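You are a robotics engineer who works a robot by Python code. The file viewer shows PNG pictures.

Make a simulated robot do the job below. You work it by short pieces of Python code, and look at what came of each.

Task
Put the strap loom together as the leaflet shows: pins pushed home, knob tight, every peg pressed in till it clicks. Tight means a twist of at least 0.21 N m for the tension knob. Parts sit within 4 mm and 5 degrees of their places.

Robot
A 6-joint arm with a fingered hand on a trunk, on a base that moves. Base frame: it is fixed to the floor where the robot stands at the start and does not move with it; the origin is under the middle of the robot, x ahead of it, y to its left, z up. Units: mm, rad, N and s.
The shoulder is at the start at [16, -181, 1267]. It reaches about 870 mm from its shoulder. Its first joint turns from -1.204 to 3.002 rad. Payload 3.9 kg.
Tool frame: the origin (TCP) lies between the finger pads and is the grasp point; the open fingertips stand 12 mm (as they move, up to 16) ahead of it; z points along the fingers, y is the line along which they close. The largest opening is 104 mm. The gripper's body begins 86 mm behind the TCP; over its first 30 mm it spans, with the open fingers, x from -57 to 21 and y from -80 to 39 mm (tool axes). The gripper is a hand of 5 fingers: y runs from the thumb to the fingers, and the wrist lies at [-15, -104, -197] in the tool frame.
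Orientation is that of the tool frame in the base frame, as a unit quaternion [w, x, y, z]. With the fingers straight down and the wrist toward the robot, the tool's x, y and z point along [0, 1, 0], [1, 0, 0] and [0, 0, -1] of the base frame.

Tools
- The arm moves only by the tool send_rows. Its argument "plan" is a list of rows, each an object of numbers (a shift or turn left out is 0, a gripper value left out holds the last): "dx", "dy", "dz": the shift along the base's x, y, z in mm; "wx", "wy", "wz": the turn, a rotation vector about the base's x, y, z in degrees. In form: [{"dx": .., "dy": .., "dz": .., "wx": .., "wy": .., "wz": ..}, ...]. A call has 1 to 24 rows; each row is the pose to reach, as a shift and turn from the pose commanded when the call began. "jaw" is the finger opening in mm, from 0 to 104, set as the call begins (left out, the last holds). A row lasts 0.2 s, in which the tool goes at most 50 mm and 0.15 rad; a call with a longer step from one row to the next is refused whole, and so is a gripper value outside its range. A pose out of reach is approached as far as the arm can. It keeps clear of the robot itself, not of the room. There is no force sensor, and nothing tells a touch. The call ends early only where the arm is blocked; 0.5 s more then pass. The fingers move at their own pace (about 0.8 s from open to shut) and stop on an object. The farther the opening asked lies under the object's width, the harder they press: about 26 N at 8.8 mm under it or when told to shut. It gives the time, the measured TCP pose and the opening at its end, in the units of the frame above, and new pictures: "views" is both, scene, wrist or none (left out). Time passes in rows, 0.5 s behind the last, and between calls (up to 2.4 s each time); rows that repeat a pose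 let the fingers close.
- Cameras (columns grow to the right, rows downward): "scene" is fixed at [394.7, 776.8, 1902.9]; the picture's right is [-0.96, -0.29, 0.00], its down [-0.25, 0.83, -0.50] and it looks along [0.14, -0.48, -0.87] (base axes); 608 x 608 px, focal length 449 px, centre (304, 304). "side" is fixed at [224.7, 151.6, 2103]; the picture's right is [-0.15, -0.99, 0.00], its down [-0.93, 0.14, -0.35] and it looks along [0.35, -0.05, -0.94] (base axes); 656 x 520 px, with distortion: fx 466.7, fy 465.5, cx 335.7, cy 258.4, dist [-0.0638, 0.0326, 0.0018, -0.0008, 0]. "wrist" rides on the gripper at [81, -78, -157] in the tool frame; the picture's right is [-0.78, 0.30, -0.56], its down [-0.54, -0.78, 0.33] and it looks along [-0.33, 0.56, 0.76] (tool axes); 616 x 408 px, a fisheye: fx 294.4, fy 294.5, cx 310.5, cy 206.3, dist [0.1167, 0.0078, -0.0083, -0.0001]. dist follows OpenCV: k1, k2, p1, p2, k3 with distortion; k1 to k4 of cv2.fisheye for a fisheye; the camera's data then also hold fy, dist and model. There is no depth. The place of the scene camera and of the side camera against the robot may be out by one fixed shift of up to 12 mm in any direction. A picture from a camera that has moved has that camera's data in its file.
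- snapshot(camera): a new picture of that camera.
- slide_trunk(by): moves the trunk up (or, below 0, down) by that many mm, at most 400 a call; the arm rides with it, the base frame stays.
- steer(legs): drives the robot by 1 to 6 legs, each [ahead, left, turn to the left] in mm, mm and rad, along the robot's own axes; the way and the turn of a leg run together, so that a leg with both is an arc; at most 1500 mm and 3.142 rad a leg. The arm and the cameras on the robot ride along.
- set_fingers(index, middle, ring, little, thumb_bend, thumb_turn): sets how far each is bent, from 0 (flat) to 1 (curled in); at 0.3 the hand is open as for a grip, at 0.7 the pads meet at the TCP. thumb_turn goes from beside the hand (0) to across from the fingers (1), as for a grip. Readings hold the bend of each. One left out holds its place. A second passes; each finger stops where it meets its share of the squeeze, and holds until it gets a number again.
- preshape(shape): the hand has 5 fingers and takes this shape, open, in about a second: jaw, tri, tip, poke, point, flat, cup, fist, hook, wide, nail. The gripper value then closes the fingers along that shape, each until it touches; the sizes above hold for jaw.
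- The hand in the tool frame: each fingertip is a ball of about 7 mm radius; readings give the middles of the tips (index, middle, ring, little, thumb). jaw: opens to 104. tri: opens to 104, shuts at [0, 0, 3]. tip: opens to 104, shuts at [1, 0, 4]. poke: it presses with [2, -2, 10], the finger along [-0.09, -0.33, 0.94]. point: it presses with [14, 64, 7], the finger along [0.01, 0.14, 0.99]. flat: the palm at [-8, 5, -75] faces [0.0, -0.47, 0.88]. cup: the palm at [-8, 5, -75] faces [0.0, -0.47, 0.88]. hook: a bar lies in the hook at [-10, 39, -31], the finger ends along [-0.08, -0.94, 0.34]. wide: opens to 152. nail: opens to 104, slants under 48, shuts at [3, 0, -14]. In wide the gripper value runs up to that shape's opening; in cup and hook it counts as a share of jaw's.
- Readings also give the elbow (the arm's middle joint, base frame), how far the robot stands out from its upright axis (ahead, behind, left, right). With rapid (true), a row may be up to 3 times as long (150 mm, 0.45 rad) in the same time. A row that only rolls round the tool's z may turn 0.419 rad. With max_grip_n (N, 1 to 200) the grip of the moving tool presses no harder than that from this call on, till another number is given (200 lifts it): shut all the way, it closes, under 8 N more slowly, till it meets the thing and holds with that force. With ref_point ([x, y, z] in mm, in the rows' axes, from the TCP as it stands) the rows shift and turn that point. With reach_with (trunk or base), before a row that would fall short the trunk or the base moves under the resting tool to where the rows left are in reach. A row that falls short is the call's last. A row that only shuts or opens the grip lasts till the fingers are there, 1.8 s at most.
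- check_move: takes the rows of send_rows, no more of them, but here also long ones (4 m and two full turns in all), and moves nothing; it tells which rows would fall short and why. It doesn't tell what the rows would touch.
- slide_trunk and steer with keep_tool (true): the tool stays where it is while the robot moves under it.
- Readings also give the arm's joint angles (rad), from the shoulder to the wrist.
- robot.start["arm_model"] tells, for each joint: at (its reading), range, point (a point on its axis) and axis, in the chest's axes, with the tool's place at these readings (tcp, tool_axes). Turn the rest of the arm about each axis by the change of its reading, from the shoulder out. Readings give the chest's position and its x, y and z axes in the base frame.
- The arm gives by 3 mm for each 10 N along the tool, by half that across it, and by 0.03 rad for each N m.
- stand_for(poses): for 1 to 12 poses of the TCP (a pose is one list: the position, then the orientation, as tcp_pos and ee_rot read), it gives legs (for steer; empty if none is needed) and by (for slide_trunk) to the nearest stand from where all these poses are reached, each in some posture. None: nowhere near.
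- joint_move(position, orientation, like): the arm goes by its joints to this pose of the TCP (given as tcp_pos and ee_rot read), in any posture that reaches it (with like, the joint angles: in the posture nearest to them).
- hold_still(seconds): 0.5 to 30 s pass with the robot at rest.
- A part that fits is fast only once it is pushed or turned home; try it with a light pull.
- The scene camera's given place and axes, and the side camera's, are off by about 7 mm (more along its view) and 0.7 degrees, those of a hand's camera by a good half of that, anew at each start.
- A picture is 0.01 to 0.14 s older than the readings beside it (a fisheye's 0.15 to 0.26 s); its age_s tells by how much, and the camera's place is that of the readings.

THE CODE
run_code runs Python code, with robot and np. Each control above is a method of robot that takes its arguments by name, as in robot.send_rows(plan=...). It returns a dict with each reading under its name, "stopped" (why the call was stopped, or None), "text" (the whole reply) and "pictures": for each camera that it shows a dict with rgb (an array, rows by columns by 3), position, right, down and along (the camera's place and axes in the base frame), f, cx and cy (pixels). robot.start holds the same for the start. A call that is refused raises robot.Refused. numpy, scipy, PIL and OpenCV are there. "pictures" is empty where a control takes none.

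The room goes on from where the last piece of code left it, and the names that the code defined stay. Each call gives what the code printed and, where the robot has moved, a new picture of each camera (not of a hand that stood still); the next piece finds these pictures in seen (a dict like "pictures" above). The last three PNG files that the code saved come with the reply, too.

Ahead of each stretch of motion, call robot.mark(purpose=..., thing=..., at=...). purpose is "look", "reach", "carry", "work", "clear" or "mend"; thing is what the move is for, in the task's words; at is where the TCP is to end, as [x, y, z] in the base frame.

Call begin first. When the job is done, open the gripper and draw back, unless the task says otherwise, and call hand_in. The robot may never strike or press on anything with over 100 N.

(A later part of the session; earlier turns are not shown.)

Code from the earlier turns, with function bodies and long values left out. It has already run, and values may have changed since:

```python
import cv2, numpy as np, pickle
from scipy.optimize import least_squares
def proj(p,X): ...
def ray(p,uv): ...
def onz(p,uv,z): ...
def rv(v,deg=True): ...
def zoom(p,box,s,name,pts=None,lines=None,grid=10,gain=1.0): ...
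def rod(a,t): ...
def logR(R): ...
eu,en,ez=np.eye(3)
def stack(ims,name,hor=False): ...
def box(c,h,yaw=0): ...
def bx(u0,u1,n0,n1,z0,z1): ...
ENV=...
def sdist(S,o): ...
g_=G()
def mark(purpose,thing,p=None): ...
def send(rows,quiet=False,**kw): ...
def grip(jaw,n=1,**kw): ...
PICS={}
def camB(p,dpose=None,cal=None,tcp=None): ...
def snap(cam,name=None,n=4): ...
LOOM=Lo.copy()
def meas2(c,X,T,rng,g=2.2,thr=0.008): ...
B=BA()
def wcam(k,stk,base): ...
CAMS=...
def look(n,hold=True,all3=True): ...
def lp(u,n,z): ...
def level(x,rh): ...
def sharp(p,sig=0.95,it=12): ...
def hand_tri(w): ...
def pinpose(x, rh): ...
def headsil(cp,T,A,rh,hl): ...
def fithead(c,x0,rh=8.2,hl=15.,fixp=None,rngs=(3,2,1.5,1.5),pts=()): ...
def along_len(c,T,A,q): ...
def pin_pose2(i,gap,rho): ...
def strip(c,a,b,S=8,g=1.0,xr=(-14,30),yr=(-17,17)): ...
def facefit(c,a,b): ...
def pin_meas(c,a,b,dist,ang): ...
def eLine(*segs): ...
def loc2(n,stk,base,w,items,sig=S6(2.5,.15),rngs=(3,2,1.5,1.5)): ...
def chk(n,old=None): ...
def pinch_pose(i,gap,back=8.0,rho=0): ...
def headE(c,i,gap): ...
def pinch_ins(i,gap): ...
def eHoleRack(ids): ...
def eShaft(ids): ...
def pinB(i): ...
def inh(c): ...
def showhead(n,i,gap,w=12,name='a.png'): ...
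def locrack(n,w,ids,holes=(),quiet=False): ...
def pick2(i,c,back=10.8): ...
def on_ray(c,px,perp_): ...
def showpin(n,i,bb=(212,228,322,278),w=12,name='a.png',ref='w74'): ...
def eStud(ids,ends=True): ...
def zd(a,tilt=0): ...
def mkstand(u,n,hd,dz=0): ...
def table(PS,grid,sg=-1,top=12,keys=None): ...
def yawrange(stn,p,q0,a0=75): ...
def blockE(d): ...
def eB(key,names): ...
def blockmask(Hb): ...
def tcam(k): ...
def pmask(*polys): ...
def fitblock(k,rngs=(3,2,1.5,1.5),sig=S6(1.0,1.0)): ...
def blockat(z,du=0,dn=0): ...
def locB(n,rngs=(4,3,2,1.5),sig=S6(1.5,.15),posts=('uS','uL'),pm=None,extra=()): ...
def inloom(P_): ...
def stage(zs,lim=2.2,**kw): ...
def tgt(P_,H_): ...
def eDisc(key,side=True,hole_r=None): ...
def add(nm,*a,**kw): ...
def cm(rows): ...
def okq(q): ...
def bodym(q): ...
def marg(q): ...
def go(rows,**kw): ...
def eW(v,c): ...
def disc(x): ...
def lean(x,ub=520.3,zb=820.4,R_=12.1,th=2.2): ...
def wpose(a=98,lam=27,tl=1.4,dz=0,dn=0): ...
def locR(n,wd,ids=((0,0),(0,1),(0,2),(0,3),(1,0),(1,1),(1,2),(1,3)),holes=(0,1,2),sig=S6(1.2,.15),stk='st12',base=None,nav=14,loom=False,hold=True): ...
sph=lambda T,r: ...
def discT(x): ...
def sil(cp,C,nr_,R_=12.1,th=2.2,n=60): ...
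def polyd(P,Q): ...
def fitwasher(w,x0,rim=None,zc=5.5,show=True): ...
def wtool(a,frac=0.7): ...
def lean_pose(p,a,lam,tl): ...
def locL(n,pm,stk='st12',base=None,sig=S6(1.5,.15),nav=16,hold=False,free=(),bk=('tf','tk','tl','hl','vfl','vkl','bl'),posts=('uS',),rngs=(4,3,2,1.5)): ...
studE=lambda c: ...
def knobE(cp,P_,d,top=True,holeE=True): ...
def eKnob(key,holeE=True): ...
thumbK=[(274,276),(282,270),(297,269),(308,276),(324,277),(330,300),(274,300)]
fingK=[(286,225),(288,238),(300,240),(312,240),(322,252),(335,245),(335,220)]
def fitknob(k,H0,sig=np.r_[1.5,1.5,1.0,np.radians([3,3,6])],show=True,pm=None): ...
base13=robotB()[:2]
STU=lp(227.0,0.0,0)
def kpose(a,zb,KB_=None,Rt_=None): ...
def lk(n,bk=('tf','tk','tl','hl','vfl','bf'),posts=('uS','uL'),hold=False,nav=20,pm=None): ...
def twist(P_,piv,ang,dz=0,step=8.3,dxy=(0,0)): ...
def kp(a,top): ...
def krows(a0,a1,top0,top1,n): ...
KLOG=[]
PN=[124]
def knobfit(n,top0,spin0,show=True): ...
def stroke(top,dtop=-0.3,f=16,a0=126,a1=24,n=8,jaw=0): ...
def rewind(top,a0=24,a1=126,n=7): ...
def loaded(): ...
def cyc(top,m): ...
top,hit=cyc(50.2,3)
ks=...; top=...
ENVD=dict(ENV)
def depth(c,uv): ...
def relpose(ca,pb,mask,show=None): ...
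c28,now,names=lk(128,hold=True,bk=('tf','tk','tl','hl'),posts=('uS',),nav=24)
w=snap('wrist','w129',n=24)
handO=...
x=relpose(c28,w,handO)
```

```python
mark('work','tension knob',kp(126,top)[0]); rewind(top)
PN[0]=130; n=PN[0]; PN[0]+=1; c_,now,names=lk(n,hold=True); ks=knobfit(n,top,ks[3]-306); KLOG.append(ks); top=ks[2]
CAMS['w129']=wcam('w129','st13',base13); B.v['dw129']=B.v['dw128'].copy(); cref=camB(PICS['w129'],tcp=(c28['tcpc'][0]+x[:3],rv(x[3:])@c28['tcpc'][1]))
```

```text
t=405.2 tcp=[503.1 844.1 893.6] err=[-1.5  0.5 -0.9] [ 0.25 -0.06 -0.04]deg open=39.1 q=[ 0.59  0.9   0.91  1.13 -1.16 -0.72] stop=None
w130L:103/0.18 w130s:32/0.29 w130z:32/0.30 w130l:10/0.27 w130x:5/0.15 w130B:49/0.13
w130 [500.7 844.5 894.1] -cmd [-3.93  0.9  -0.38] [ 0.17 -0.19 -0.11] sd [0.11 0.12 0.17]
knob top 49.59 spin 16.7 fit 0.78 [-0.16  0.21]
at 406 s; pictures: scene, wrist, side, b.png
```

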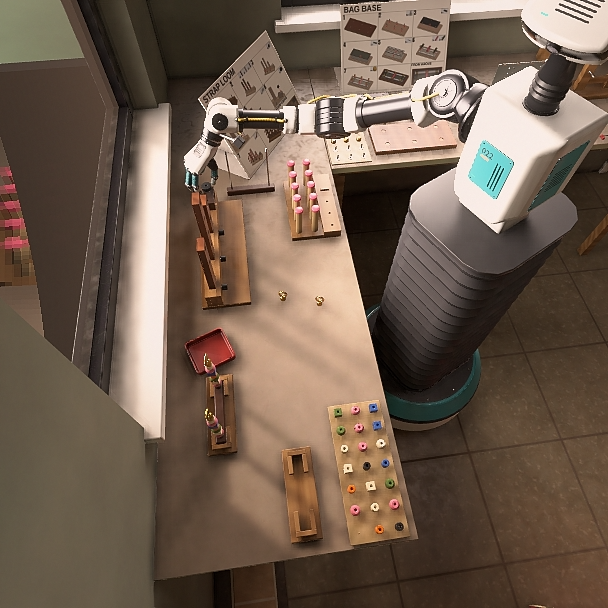

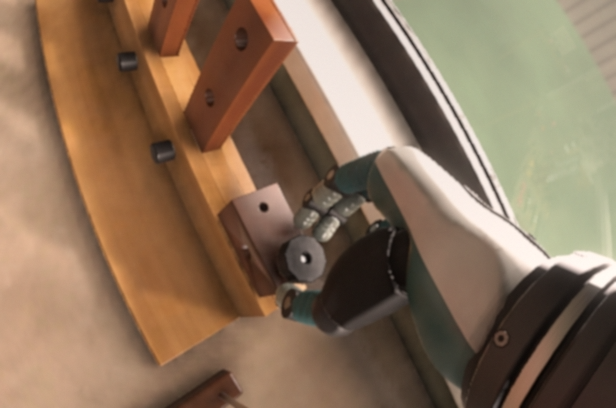

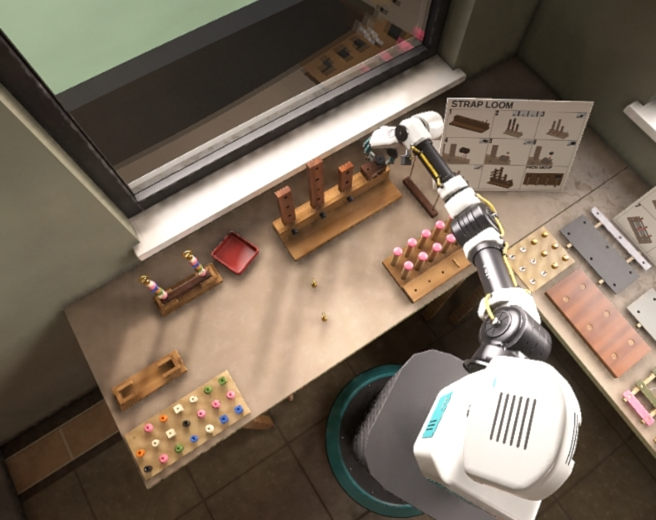

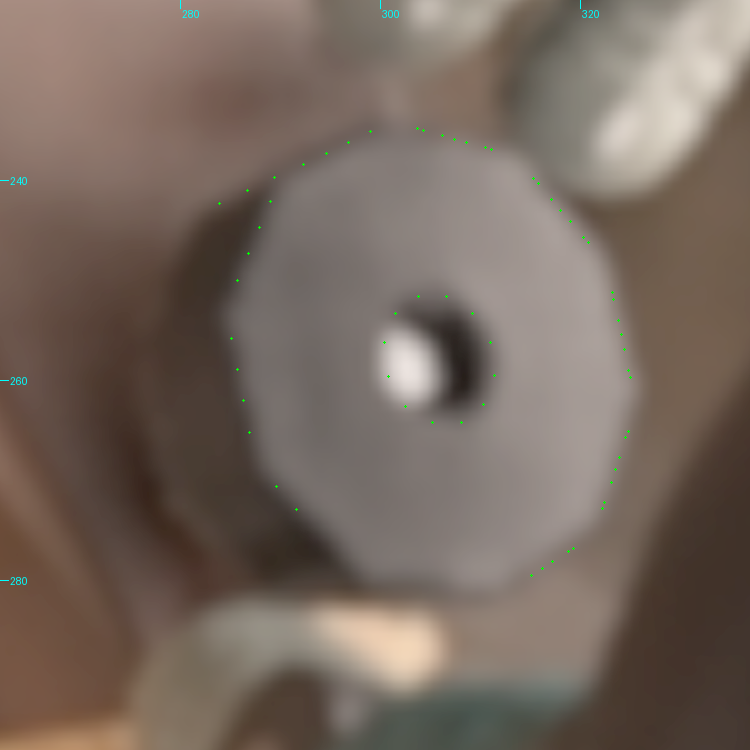

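```python
def knobfit(n,top0,show=True,held=False):
    k='w%d'%n; B.par('KS',[-0.1,0.2,top0,0],[.3,.05,3,20]); nm=k+'K'; B.obs=[o for o in B.obs if o['name']!=nm]
    pose=lambda v:(STU+v['KS'][:3],rod(ez,np.radians(v['KS'][3])))
    pm=pmask(thumbK,fingK) if held else pmask([(274,280),(286,274),(300,276),(312,281),(330,281),(330,305),(274,305)],[(268,245),(281,245),(281,262),(287,280),(268,280)])
    B.add(nm,CAMS[k],lambda v,c:knobE(c['position'],pose(v),v['kd'],holeE=False),pm); res=[]
    for s in range(0,36,3):
        B.v['KS']=np.array([-0.1,0.2,top0,s],float); B.m['KS'][3]=s; B.sg['KS'][3]=0.2; B.solve(['KS'],only=[nm],rngs=(2,1.5),verbose=False); r=[o for o in B.obs if o['name']==nm][0]['r']
        res.append((np.std(np.clip(r,-2,2))*0+np.mean(np.minimum(np.abs(r),1.5)),B.v['KS'].copy()))
    sc=np.array([r[0] for r in res]); ph=np.degrees(np.angle(-(sc*np.exp(1j*np.radians(np.arange(0,360,30)))).sum()))/10%36
    B.v['KS']=res[int(round(ph/3))%12][1]; B.v['KS'][3]=ph; print('knob top %.2f spin %.1f'%(B.v['KS'][2],ph),sc.round(2))
    if show: B.draw([nm],(262,222,337,297),10,'b.png',gain=1.6)
    return B.v['KS'].copy()
ks0=knobfit(130,49.5)
mark('work','tension knob',kp(108,top)[0]); send([kp(125.6,top),kp(125,top),kp(124.5,top),kp(116,top),kp(108,top)],jaw=0,max_grip_n=16); loaded()
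c31,now,names=lk(131,hold=True); ks=knobfit(131,49.5,held=True)
```

```text
knob top 49.58 spin 14.5 [0.88 0.87 0.88 0.83 0.84 0.74 0.86 0.87 0.85 0.86 0.88 0.91]
t=407.2 tcp=[502.5 844.9 894.6] err=[-2.4  0.9 -0. ] [-0.16  0.01 -0.03]deg open=23.7 q=[ 0.4   0.91  1.13  0.95 -1.03 -0.21] stop=None
   yaw lag -0.03 shear -1.2 [[9.3, 18.3, 3.9], [-9.1, 18.4, 3.4], [-1.1, -20.0, 1.3]]
w131L:89/0.15 w131s:34/0.25 w131z:32/0.26 w131l:14/0.30 w131x:16/0.10 w131B:43/0.21
w131 [501.4 843.7 894.7] -cmd [-3.45 -0.23  0.02] [-0.12  0.05  0.03] sd [0.08 0.11 0.16]
knob top 49.34 spin 30.2 [0.71 0.77 0.88 0.93 0.87 0.89 0.78 0.77 0.8  0.83 0.85 0.74]
at 408 s; pictures: scene, wrist, side, b.png
```

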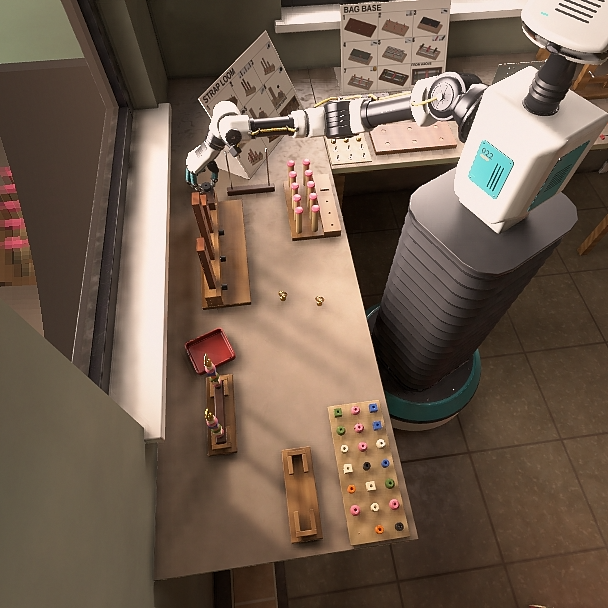

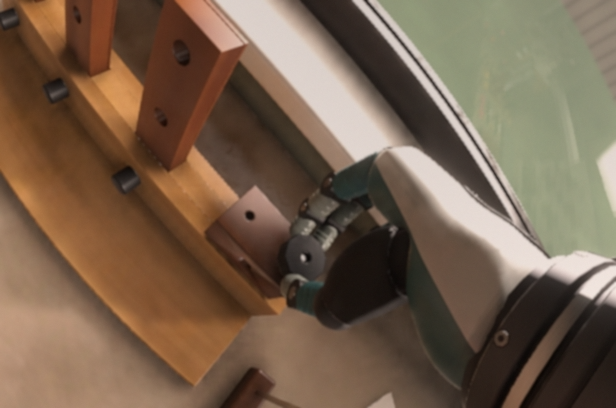

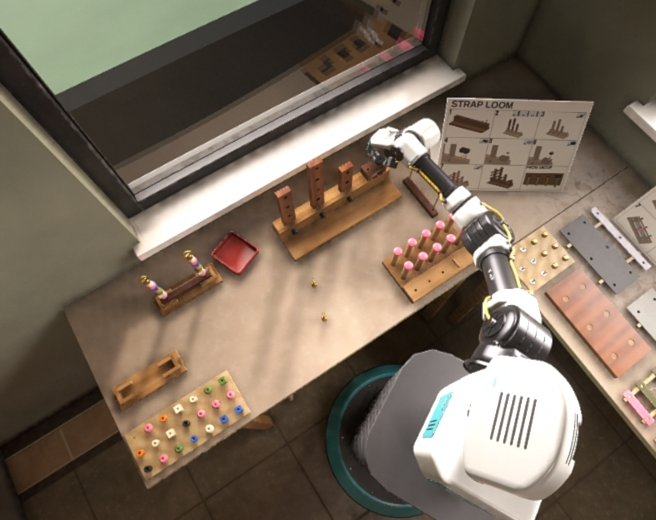

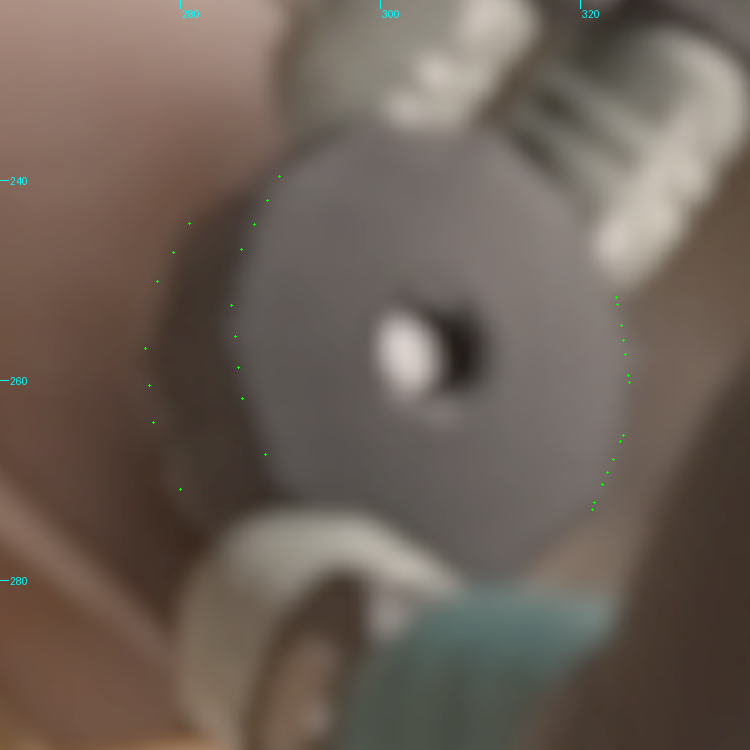

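```python
mark('work','tension knob',kp(24,top)[0]); send(krows(108,24,top,49.36,7),rapid=True); loaded()
w=look(132,all3=False); w=snap('wrist','w132',n=20); x=relpose(cref,w,handO)
stack([zoom(sharp(PICS['w128']),(262,215,342,300),8,None,gain=2),zoom(sharp(w),(262,215,342,300),8,None,gain=2)],'b.png',hor=True)
```

```text
t=410.2 tcp=[505.  844.9 893.5] err=[-1.8  0.4 -0.5] [0.   0.23 0.03]deg open=23.0 q=[ 0.7   0.57  0.87 -0.18 -1.44  1.3 ] stop=None
   yaw lag 0.03 shear 1.3 [[8.1, 17.4, 4.5], [-10.2, 16.1, 2.5], [0.3, -21.2, 3.4]]
shift [-0.55 -0.04  0.74] turn deg [ 0.14 -0.04 -0.22] sd [0.03 0.02 0.08 0.02 0.02 0.01] n 87 med px 0.145
at 411 s; pictures: scene, wrist, side, b.png
```

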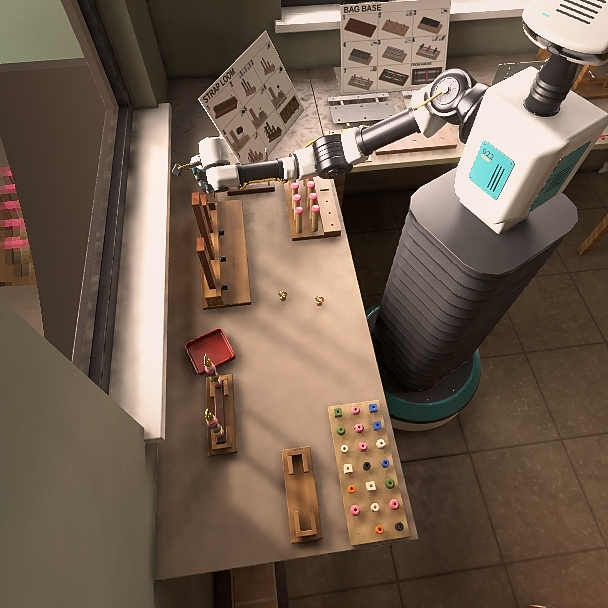

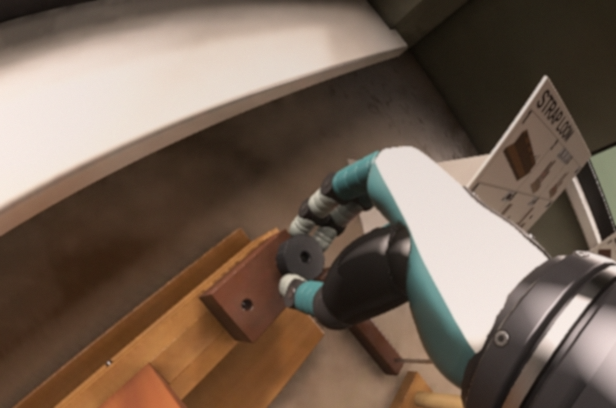

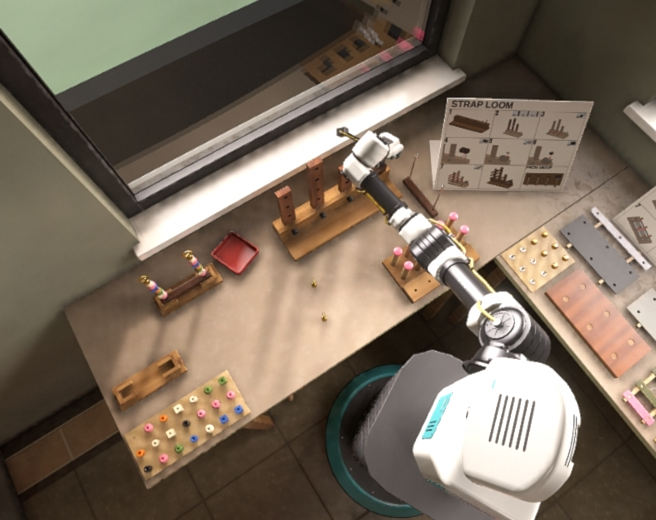

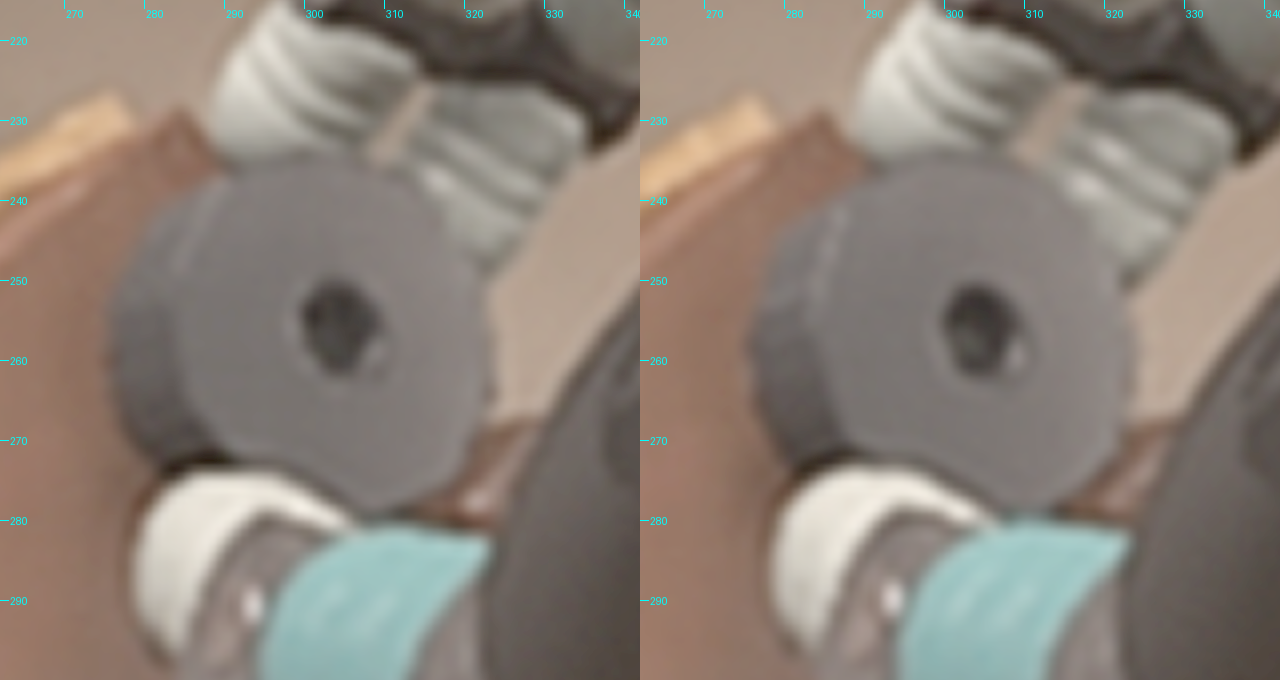

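```python
def fingshift(pa,pb):
    ga,gb=[cv2.cvtColor(p['rgb'],cv2.COLOR_RGB2GRAY) for p in(pa,pb)]; f=np.array([[[290,284]],[[300,224]],[[324,237]],[[304.5,256]]],np.float32)
    f2=cv2.calcOpticalFlowPyrLK(ga,gb,f,None,winSize=(17,17),maxLevel=1,criteria=(3,50,0.001))[0]; return (f2-f)[:,0]
print(fingshift(PICS['w132'],PICS['w128']).round(1).tolist())
ex=np.array([-0.82,-0.57])   # tool x in the picture
def endcheck(tag):
    w=look(tag,all3=False); w=snap('wrist','w%d'%tag,n=10); x=relpose(cref,w,handO); d=fingshift(PICS['w132'],w); sh=((d[0]-(d[1]+d[2])/2)@ex)*0.68
    print('   picture: yaw %.2f, thumb against fingers %.2f mm'%(x[5],sh),d.round(1).tolist()); return x[5]>0.2 or abs(sh)>1.3
top=49.3; PN[0]=133
for i in range(3):
    mark('work','tension knob',kp(126,top)[0]); rewind(top)
    mark('work','tension knob',kp(24,top)[0]); stroke(top); top-=0.28; loaded()
    n=PN[0]; PN[0]+=1
    if endcheck(n): break
print(i,top); w=PICS['w%d'%n]
stack([zoom(sharp(PICS['w132']),(262,215,342,300),8,None,gain=2),zoom(sharp(w),(262,215,342,300),8,None,gain=2)],'b.png',hor=True)
```

```text
[[0.20000000298023224, 0.699999988079071], [-0.6000000238418579, 0.20000000298023224], [-0.5, -0.20000000298023224], [-0.10000000149011612, -0.4000000059604645]]
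t=412.7 tcp=[504.2 844.6 892.9] err=[-0.4  1.  -1.5] [-0.14 -0.18  0.07]deg open=38.9 q=[ 0.6   0.9   0.89  1.13 -1.16 -0.74] stop=None
t=415.2 tcp=[504.7 843.4 893.1] err=[-2.1 -1.1 -0.5] [-0.   -0.23 -0.08]deg open=23.4 q=[ 0.69  0.57  0.86 -0.19 -1.43  1.31] stop=None
   yaw lag -0.08 shear -2.9 [[9.2, 17.9, 3.4], [-8.3, 17.0, 3.1], [-2.5, -19.8, 2.4]]
shift [-0.74 -0.84  0.48] turn deg [ 0.07 -0.39 -0.11] sd [0.03 0.03 0.08 0.02 0.02 0.01] n 87 med px 0.268
   picture: yaw -0.11, thumb against fingers -1.52 mm [[2.0, 0.30000001192092896], [-0.10000000149011612, -1.0], [0.30000001192092896, -0.800000011920929], [-0.10000000149011612, -1.600000023841858]]
0 49.019999999999996
at 416 s; pictures: scene, wrist, side, b.png
```

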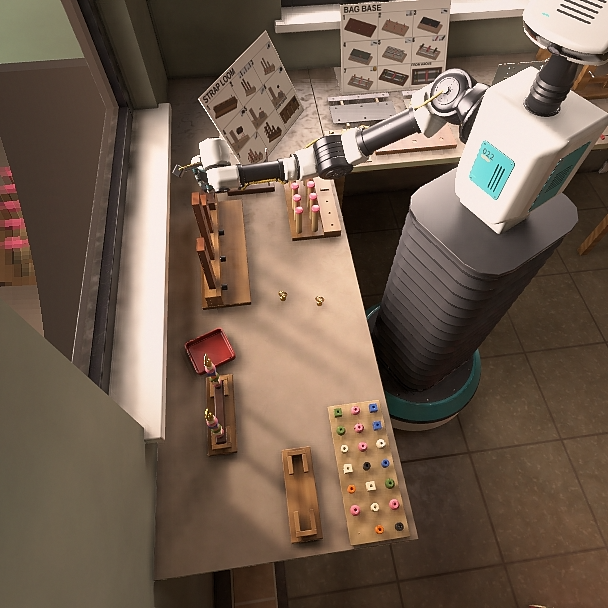

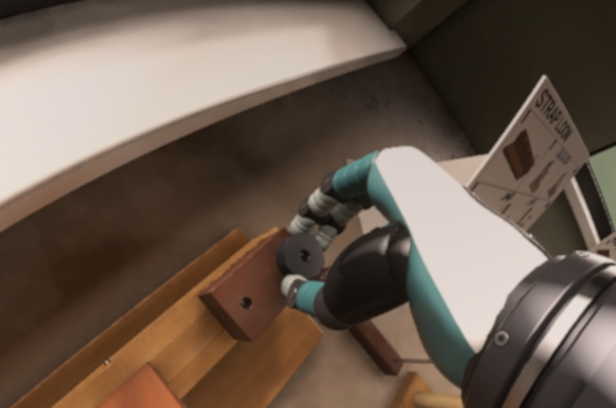

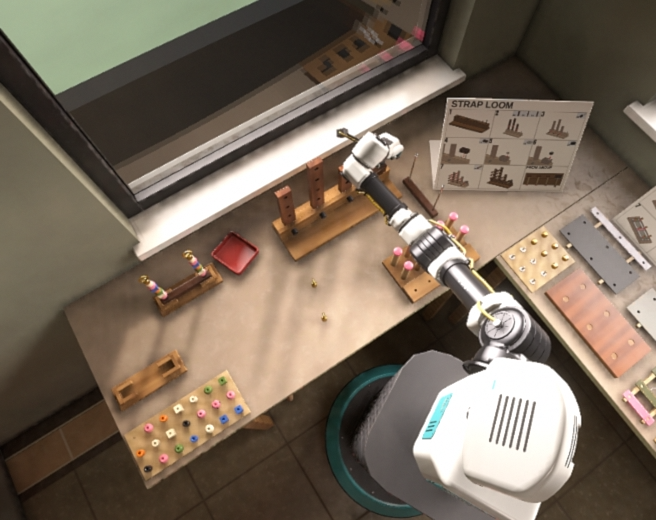

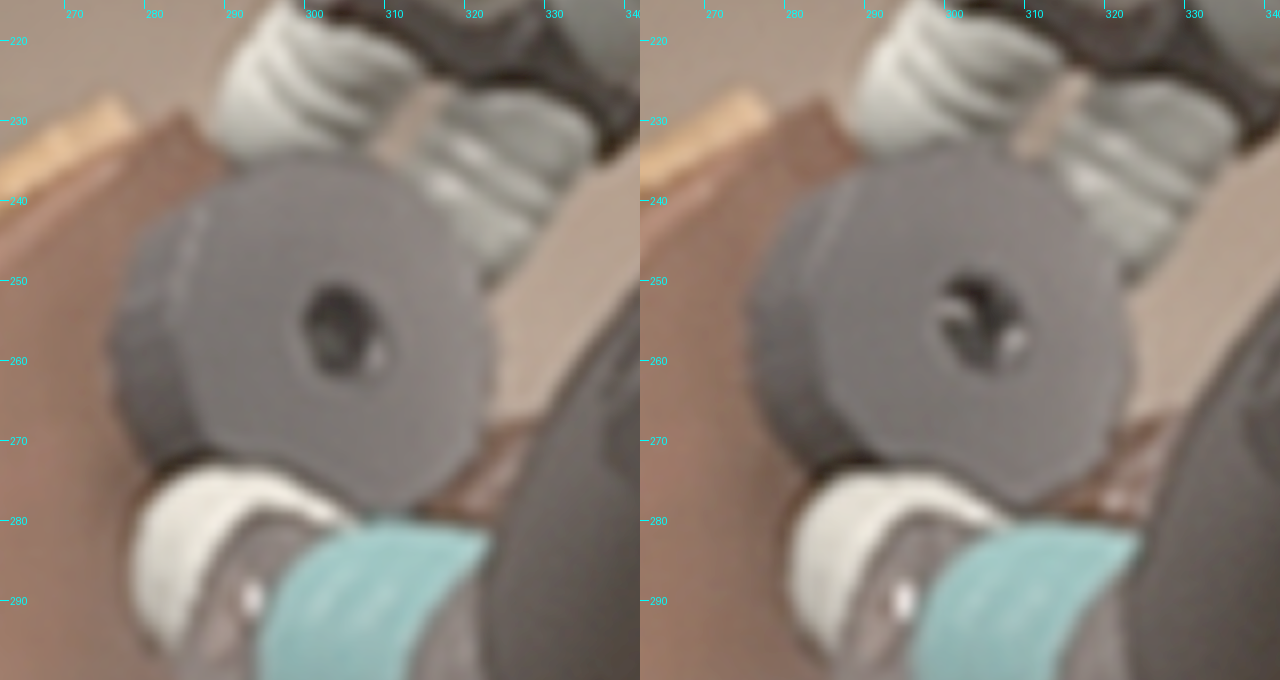

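```python
mark('work','tension knob',kp(126,top)[0]); rewind(top)
c34,now,names=lk(134,hold=True); ks=knobfit(134,49.0,show=False)
mark('work','tension knob',kp(96,top)[0]); send([kp(125.6,top),kp(125,top),kp(124.5,top)]+[kp(a,top) for a in(117,109,101,96)],jaw=0,max_grip_n=16); loaded()
c35,now,names=lk(135,hold=True); print(fingshift(PICS['w131'],PICS['w135']).round(1).tolist())
stack([zoom(sharp(PICS[k]),(268,218,338,298),7,None,gain=1.7) for k in('w134','w131','w135')],'b.png',hor=True)
```

```text
t=418.4 tcp=[503.4 844.4 893.9] err=[-1.3  0.8 -0.3] [ 0.02 -0.16  0.18]deg open=38.7 q=[ 0.6   0.9   0.89  1.13 -1.16 -0.73] stop=None
w134L:103/0.18 w134s:32/0.30 w134z:32/0.26 w134l:10/0.33 w134x:5/0.26 w134B:42/0.19
w134 [500.8 844.2 894. ] -cmd [-3.81  0.66 -0.22] [-0.11 -0.15  0.18] sd [0.11 0.12 0.17]
knob top 49.16 spin 7.8 [0.8  0.83 0.85 0.83 0.77 0.72 0.82 0.87 0.91 0.91 0.77 0.78]
t=421.2 tcp=[503.7 844.8 894.1] err=[-1.4  0.6  0.1] [0.19 0.13 0.02]deg open=22.5 q=[ 0.36  0.89  1.2   0.76 -1.02  0.11] stop=None
   yaw lag 0.02 shear -0.7 [[8.8, 16.4, 3.7], [-9.6, 16.8, 4.0], [-1.1, -22.0, 2.6]]
w135L:80/0.10 w135s:38/0.26 w135z:32/0.23 w135l:12/0.35 w135x:16/0.12 w135B:45/0.45
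w135 [501.6 844.3 894.3] -cmd [-3.45  0.15  0.28] [ 0.11  0.12 -0.09] sd [0.07 0.11 0.15]
[[-0.8999999761581421, 1.7000000476837158], [2.200000047683716, 1.7999999523162842], [-3.5, 31.799999237060547], [8.800000190734863, -13.899999618530273]]
at 422 s; pictures: scene, wrist, side, b.png
```

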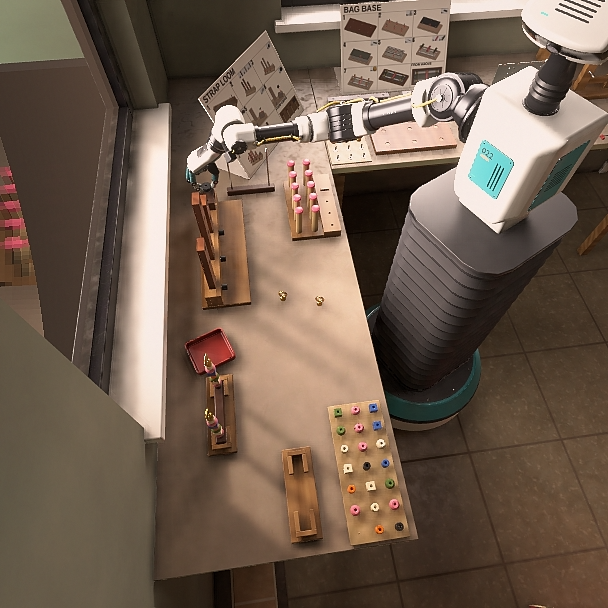

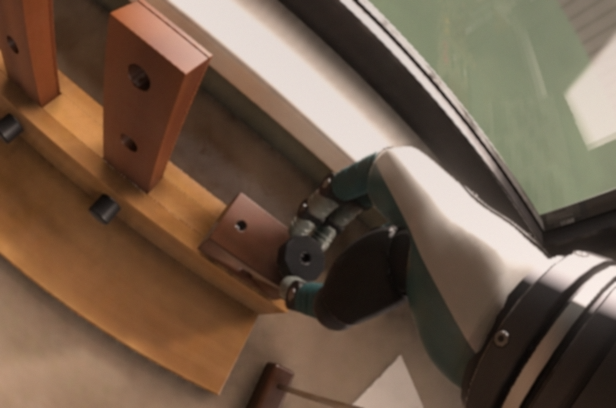

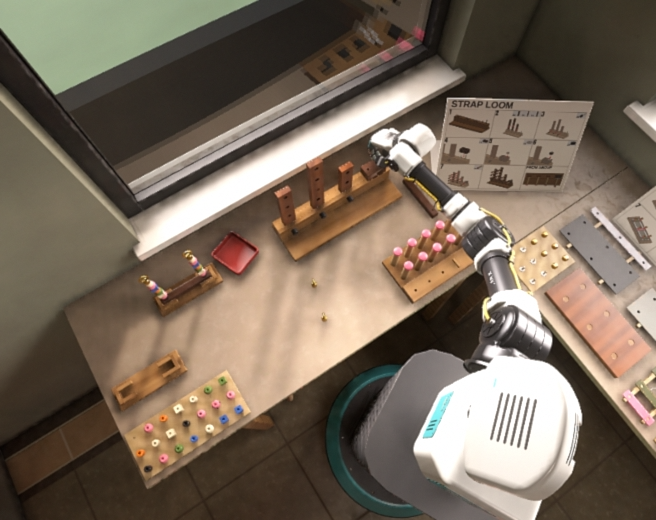

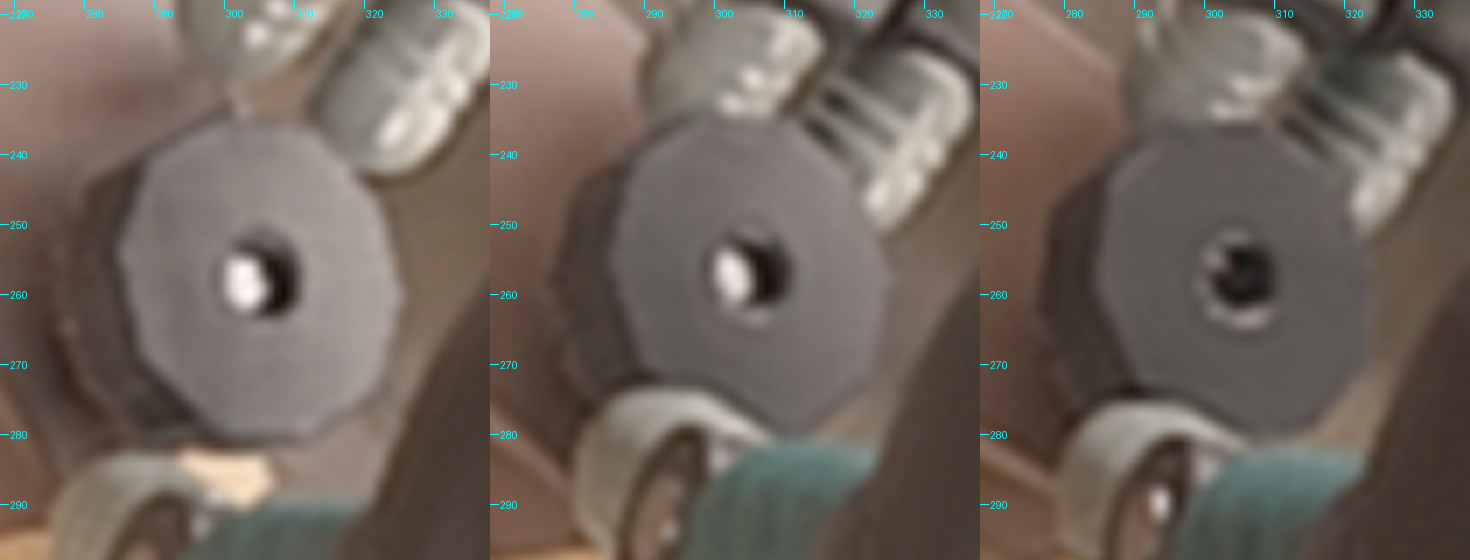

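```python
def spin(c,top,held=False,name=None,quiet=False):
    C=STU+[-0.1,0.2,top]; th=np.radians(np.arange(0,360,3.)); d=np.c_[np.cos(th),np.sin(th),0*th]; T=np.c_[-np.sin(th),np.cos(th),0*th]
    pm=pmask(thumbK,fingK) if held else pmask([(274,283),(286,278),(300,282),(312,284),(330,284),(330,305),(274,305)],[(308,225),(310,238),(322,247),(335,240),(335,220)])
    for it in range(2):
        X=C+15.3*d; uv,nn,ok=meas2(c,X,T,1.8,1.9,0.006); ok&=~pm(None,c,X); P=onz(c,uv[ok],C[2])-C; r=np.hypot(P[:,0],P[:,1]); a=np.arctan2(P[:,1],P[:,0]); W_=np.ones(len(r))
        for j in range(5):
            A=np.c_[np.ones(len(r)),np.cos(a),np.sin(a),np.cos(2*a),np.sin(2*a),np.cos(10*a),np.sin(10*a)]; s=np.linalg.solve(A.T@(A*W_[:,None])+np.diag([0,.2,.2,3,3,0,0]),A.T@(r*W_)); e=r-A@s; W_=1/(1+(e/0.2)**2)
        C=C+np.r_[s[1:3],0]
    ph=np.degrees(np.arctan2(s[6],s[5]))/10%36
    if not quiet: print(name,'spin %.1f amp %.2f res %.2f n %d r %.1f'%(ph,np.hypot(*s[5:]),np.median(np.abs(e)),len(r),s[0]))
    return ph
for n,tp_,h in((123,52.5,0),(124,52.25,0),(125,52.1,0),(126,51.3,0),(127,50.2,0),(128,49.5,1),(130,49.5,0),(131,49.4,1),(134,49.1,0),(135,49.1,1)): spin(CAMS['w%d'%n](B.v),tp_,h,n)
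spin(cref,49.5,0,'129')
for n,xx in((132,[-0.55,-0.04,0.74,0.14,-0.04,-0.22]),(133,[-0.74,-0.84,0.48,0.07,-0.39,-0.11])):
    xx=np.array(xx); P=cref['tcpc']; spin(camB(PICS['w%d'%n],tcp=(P[0]+xx[:3],rv(xx[3:])@P[1])),49.2,1,n)
```

```text
123 spin 32.5 amp 0.30 res 0.08 n 103 r 14.9
124 spin 13.8 amp 0.26 res 0.08 n 102 r 14.9
125 spin 22.7 amp 0.29 res 0.09 n 99 r 14.8
126 spin 13.5 amp 0.24 res 0.07 n 103 r 14.9
127 spin 14.0 amp 0.27 res 0.07 n 101 r 14.8
128 spin 20.6 amp 0.30 res 0.13 n 50 r 15.7
130 spin 19.0 amp 0.29 res 0.06 n 101 r 14.9
131 spin 8.2 amp 0.23 res 0.06 n 50 r 14.9
134 spin 20.1 amp 0.26 res 0.07 n 98 r 14.8
135 spin 3.1 amp 0.22 res 0.08 n 52 r 15.4
129 spin 18.7 amp 0.25 res 0.09 n 102 r 15.3
132 spin 28.4 amp 0.15 res 0.13 n 50 r 15.7
133 spin 22.7 amp 0.30 res 0.14 n 51 r 15.7
at 422 s; pictures: none, as the robot has not moved
```

```python
SP=[3.1]
def step(a0,a1,n,**kw):
    m=int(np.ceil(abs(a1-a0)/8.3)); mark('work','tension knob',kp(a1,top)[0]); send([kp(a0+(a1-a0)*(i+1)/m,top) for i in range(m)],**kw); loaded()
    c_,now,names=lk(n,hold=True,bk=('tf','tk','tl','hl'),posts=('uS',)); s=spin(c_,49.0,1,n); print('   hand %.0f knob %.1f (mod 36)'%(a1-a0,-((SP[-1]-s)%36))); SP.append(s); return c_
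c36=step(96,72,136); c37=step(72,48,137)
stack([zoom(sharp(PICS[k]),(268,218,338,298),7,None,gain=1.9) for k in('w135','w136','w137')],'b.png',hor=True)
```

```text
t=422.7 tcp=[504.4 844.9 893.8] err=[-1.2  0.4 -0.1] [-0.05  0.1   0.1 ]deg open=22.5 q=[ 0.38  0.79  1.23  0.38 -1.13  0.61] stop=None
   yaw lag 0.10 shear -1.4 [[8.8, 16.4, 3.7], [-8.7, 17.0, 3.3], [-1.3, -21.0, 2.7]]
w136L:67/0.12 w136s:36/0.30 w136z:32/0.19 w136B:33/0.52
w136 [502.2 844.5 894.4] -cmd [-3.44  0.02  0.46] [-0.09  0.1   0.18] sd [0.05 0.12 0.19]
136 spin 15.7 amp 0.25 res 0.05 n 50 r 15.0
   hand -24 knob -23.4 (mod 36)
t=424.1 tcp=[504.5 845.1 893.8] err=[-1.6  0.5  0. ] [-0.36  0.04  0.05]deg open=22.0 q=[ 0.51  0.67  1.11  0.05 -1.31  0.98] stop=None
   yaw lag 0.05 shear -0.7 [[7.7, 16.9, 4.0], [-9.5, 16.8, 3.7], [-1.6, -21.3, 3.2]]
w137L:42/0.09 w137s:7/0.24 w137z:5/1.02 w137B:34/0.27
w137 [502.4 844.6 894.2] -cmd [-3.77  0.    0.38] [-0.51 -0.02 -0.11] sd [0.14 0.11 0.36]
137 spin 26.3 amp 0.33 res 0.08 n 50 r 15.2
   hand -24 knob -25.4 (mod 36)
at 425 s; pictures: scene, wrist, side, b.png
```

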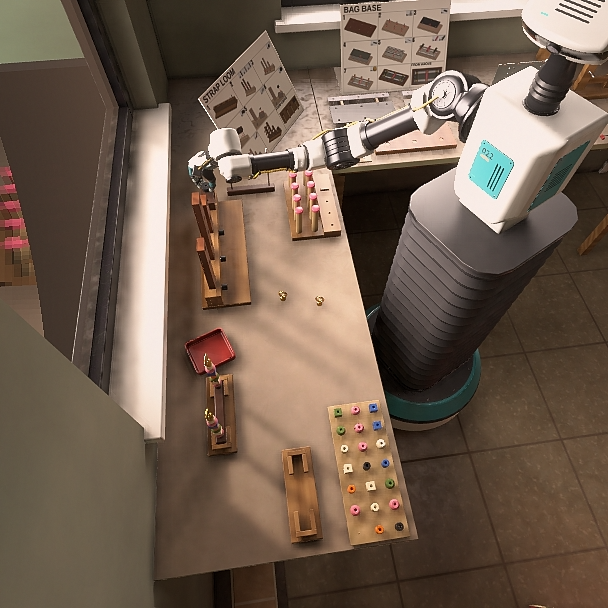

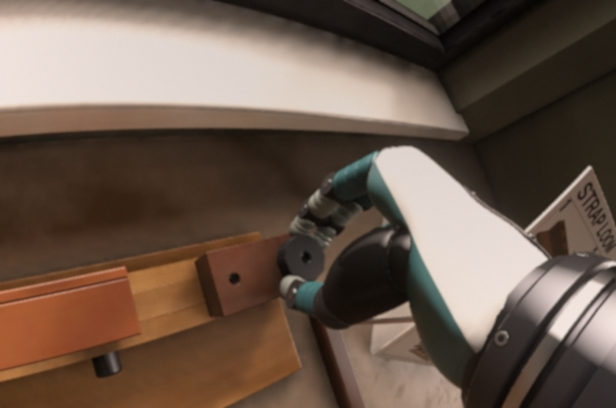

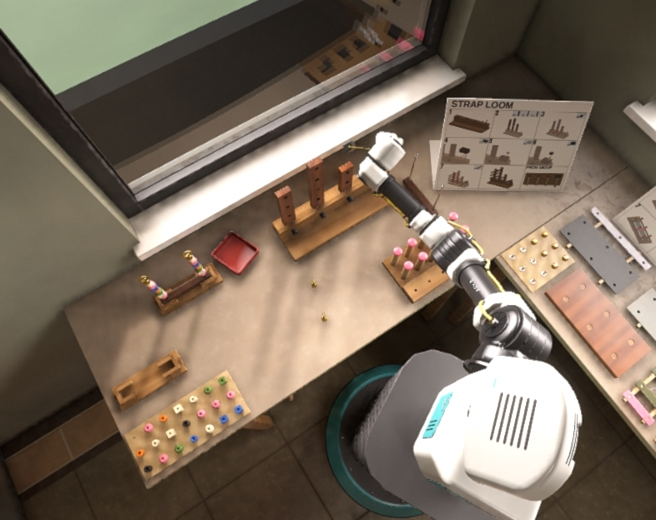

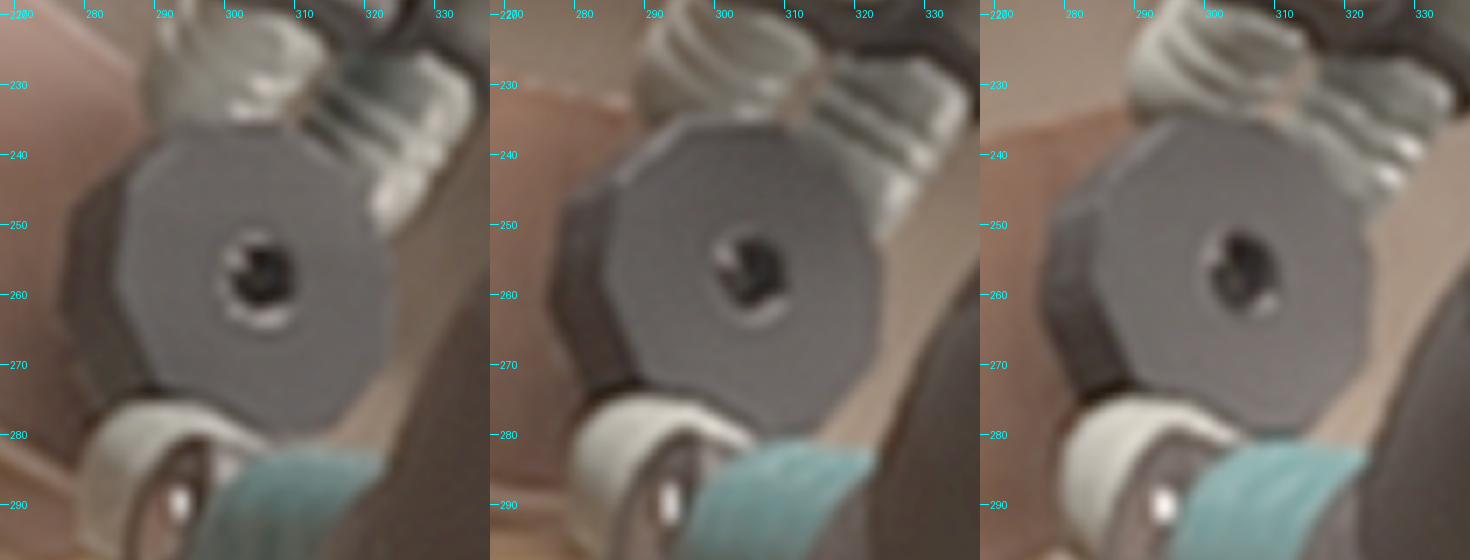

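```python
def endcheck(tag):
    w=look(tag,all3=False); w=snap('wrist','w%d'%tag,n=10); x=relpose(cref,w,handO); d=fingshift(PICS['w132'],w); sh=((d[0]-(d[1]+d[2])/2)@ex)*0.68
    P=cref['tcpc']; s=spin(camB(w,tcp=(P[0]+x[:3],rv(x[3:])@P[1])),top,1,tag)
    print('   picture: yaw %.2f, thumb against fingers %.2f mm'%(x[5],sh)); return x[5]>0.2 or sh<-2.0
mark('work','tension knob',kp(24,top)[0]); send([kp(a,48.9) for a in(40,32,24)]); loaded(); top=48.75; PN[0]=138
n=PN[0]; PN[0]+=1; hit=endcheck(n)
for i in range(2):
    if hit: break
    mark('work','tension knob',kp(126,top)[0]); rewind(top+0.3)
    mark('work','tension knob',kp(24,top)[0]); stroke(top+0.3); top-=0.28; loaded()
    n=PN[0]; PN[0]+=1; hit=endcheck(n)
print(hit,top); w=PICS['w%d'%n]
stack([zoom(sharp(PICS['w132']),(262,215,342,300),8,None,gain=2),zoom(sharp(w),(262,215,342,300),8,None,gain=2)],'b.png',hor=True)
```

```text
t=425.8 tcp=[504.9 844.2 895.8] err=[-1.8 -0.2  2.3] [-0.11  0.23  0.03]deg open=22.0 q=[ 0.7   0.57  0.87 -0.18 -1.44  1.3 ] stop=None
   yaw lag 0.03 shear -1.4 [[7.7, 16.9, 4.0], [-8.2, 16.9, 3.3], [-1.6, -21.3, 3.2]]
shift [-0.71 -0.01  0.52] turn deg [ 0.08 -0.1  -0.18] sd [0.03 0.02 0.06 0.01 0.02 0.01] n 87 med px 0.124
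138 spin 35.4 amp 0.09 res 0.13 n 45 r 15.8
   picture: yaw -0.18, thumb against fingers -0.44 mm
t=429.3 tcp=[503.  844.3 893.8] err=[-1.6  0.8 -0.4] [-0.06 -0.25 -0.04]deg open=37.5 q=[ 0.59  0.9   0.9   1.13 -1.16 -0.72] stop=None
t=431.8 tcp=[504.9 846.2 893.2] err=[-1.9  1.8 -0.2] [-0.23 -0.11 -0.12]deg open=22.3 q=[ 0.69  0.57  0.87 -0.19 -1.44  1.31] stop=None
   yaw lag -0.12 shear -1.6 [[9.4, 15.8, 4.3], [-8.9, 18.3, 3.7], [-1.3, -20.2, 2.8]]
shift [-2.29  0.78  0.74] turn deg [ 0.04 -0.26 -0.24] sd [0.03 0.03 0.07 0.01 0.02 0.01] n 87 med px 0.138
139 spin 33.8 amp 0.24 res 0.11 n 51 r 15.9
   picture: yaw -0.24, thumb against fingers -1.41 mm
t=434.4 tcp=[502.  843.1 893.3] err=[-2.6 -0.4 -0.6] [-0.16 -0.02  0.18]deg open=37.3 q=[ 0.59  0.9   0.9   1.13 -1.16 -0.73] stop=None
t=436.9 tcp=[506.9 843.1 892.5] err=[ 0.2 -1.4 -0.6] [-0.   -0.11  0.03]deg open=19.3 q=[ 0.69  0.57  0.88 -0.18 -1.44  1.3 ] stop=None
   yaw lag 0.03 shear -5.1 [[9.0, 15.6, 4.0], [-9.0, 14.6, 4.4], [-5.1, -20.5, 2.1]]
shift [ 0.95 -1.05  1.15] turn deg [ 0.03 -0.18  0.1 ] sd [0.03 0.03 0.09 0.02 0.03 0.01] n 87 med px 0.272
140 spin 22.7 amp 0.32 res 0.14 n 54 r 15.5
   picture: yaw 0.10, thumb against fingers -4.51 mm
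True 48.19
at 437 s; pictures: scene, wrist, side, b.png
```

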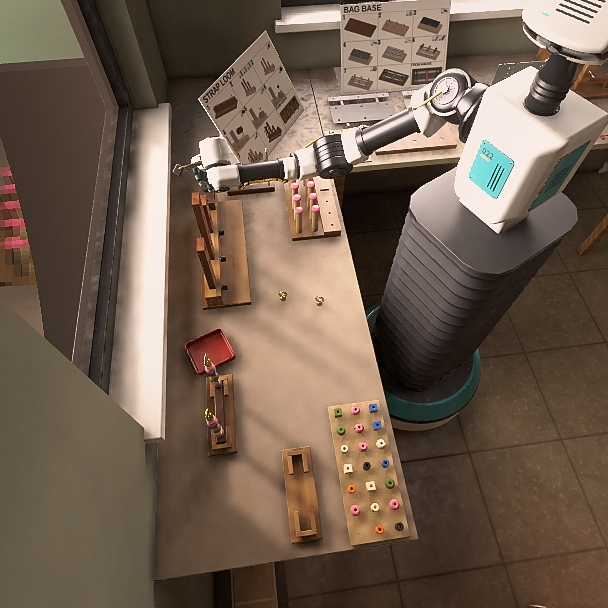

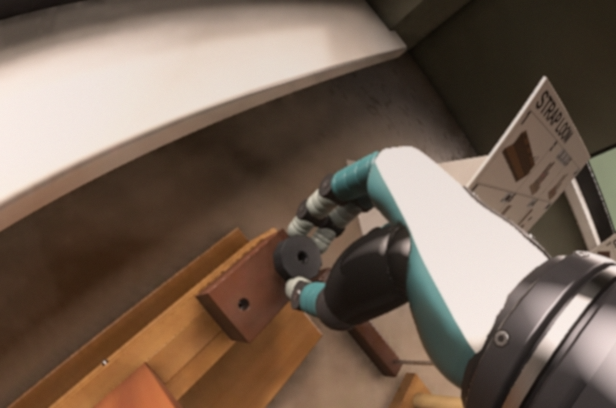

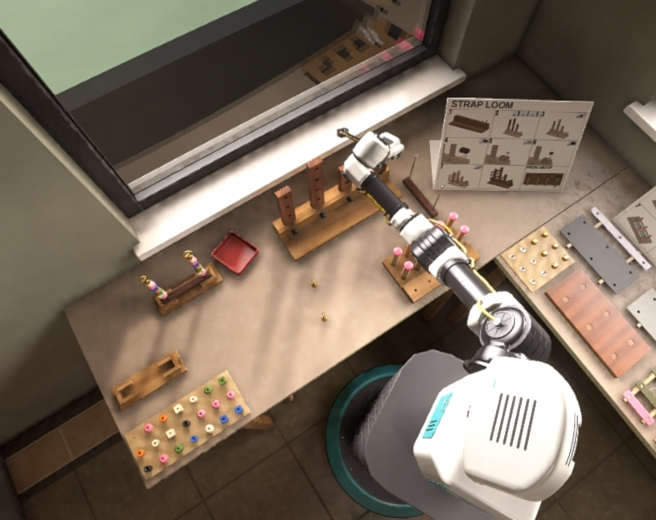

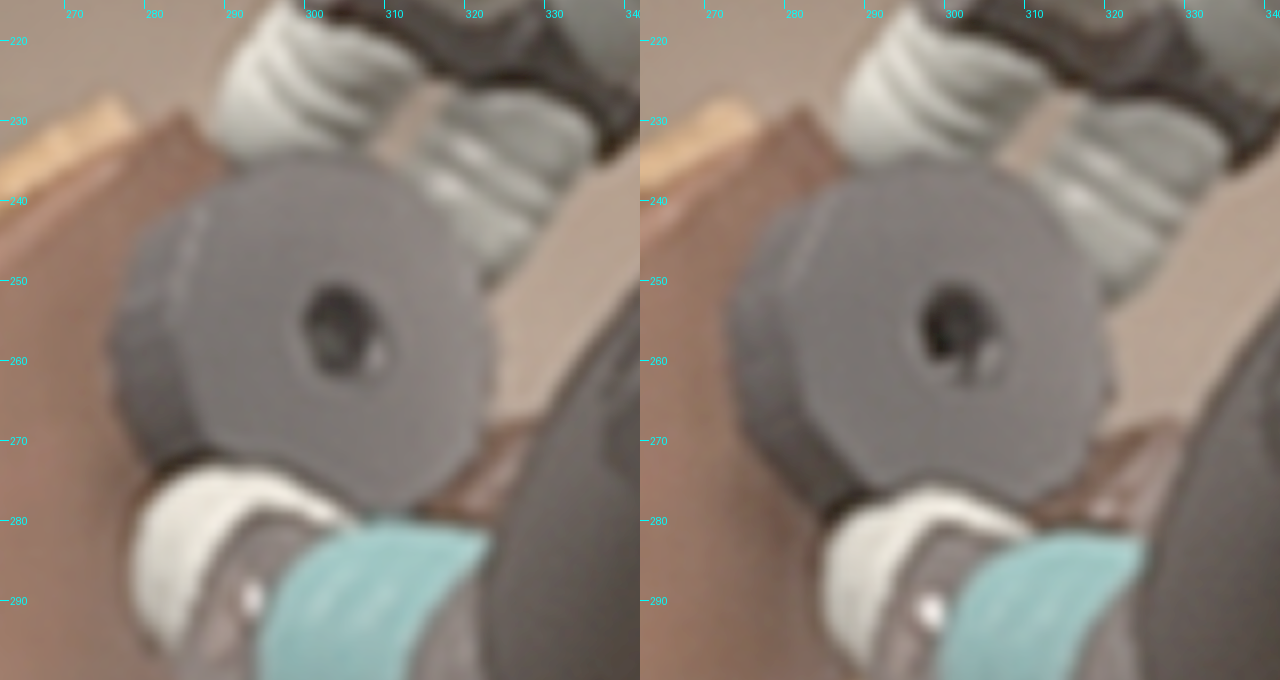

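```python
w40=snap('wrist','w140',n=24); x=relpose(cref,w40,handO); P=cref['tcpc']; c40=camB(w40,tcp=(P[0]+x[:3],rv(x[3:])@P[1])); c40['tcpc']=(P[0]+x[:3],rv(x[3:])@P[1])
grip(38); w=look(141,all3=False); w=snap('wrist','w141',n=24); x=relpose(c40,w,handO); print('torque from spring %.2f'%(-np.radians(x[5])/0.03))
P=c40['tcpc']; c41=camB(w,tcp=(P[0]+x[:3],rv(x[3:])@P[1])); spin(c41,48.3,0,141)
```

```text
shift [ 0.95 -1.05  1.19] turn deg [ 0.03 -0.17  0.09] sd [0.03 0.03 0.09 0.02 0.03 0.01] n 87 med px 0.27
t=439.5 tcp=[504.8 844.3 893.5] err=[-1.9 -0.2  0.4] [-0.23  0.   -0.08]deg open=38.7 q=[ 0.7   0.57  0.86 -0.19 -1.43  1.3 ] stop=None
shift [-0.78  1.18 -0.63] turn deg [ 0.09  0.15 -0.35] sd [0.04 0.03 0.1  0.02 0.03 0.01] n 87 med px 0.359
torque from spring 0.21
141 spin 21.7 amp 0.25 res 0.13 n 108 r 15.4
at 440 s; pictures: scene, wrist, side
```

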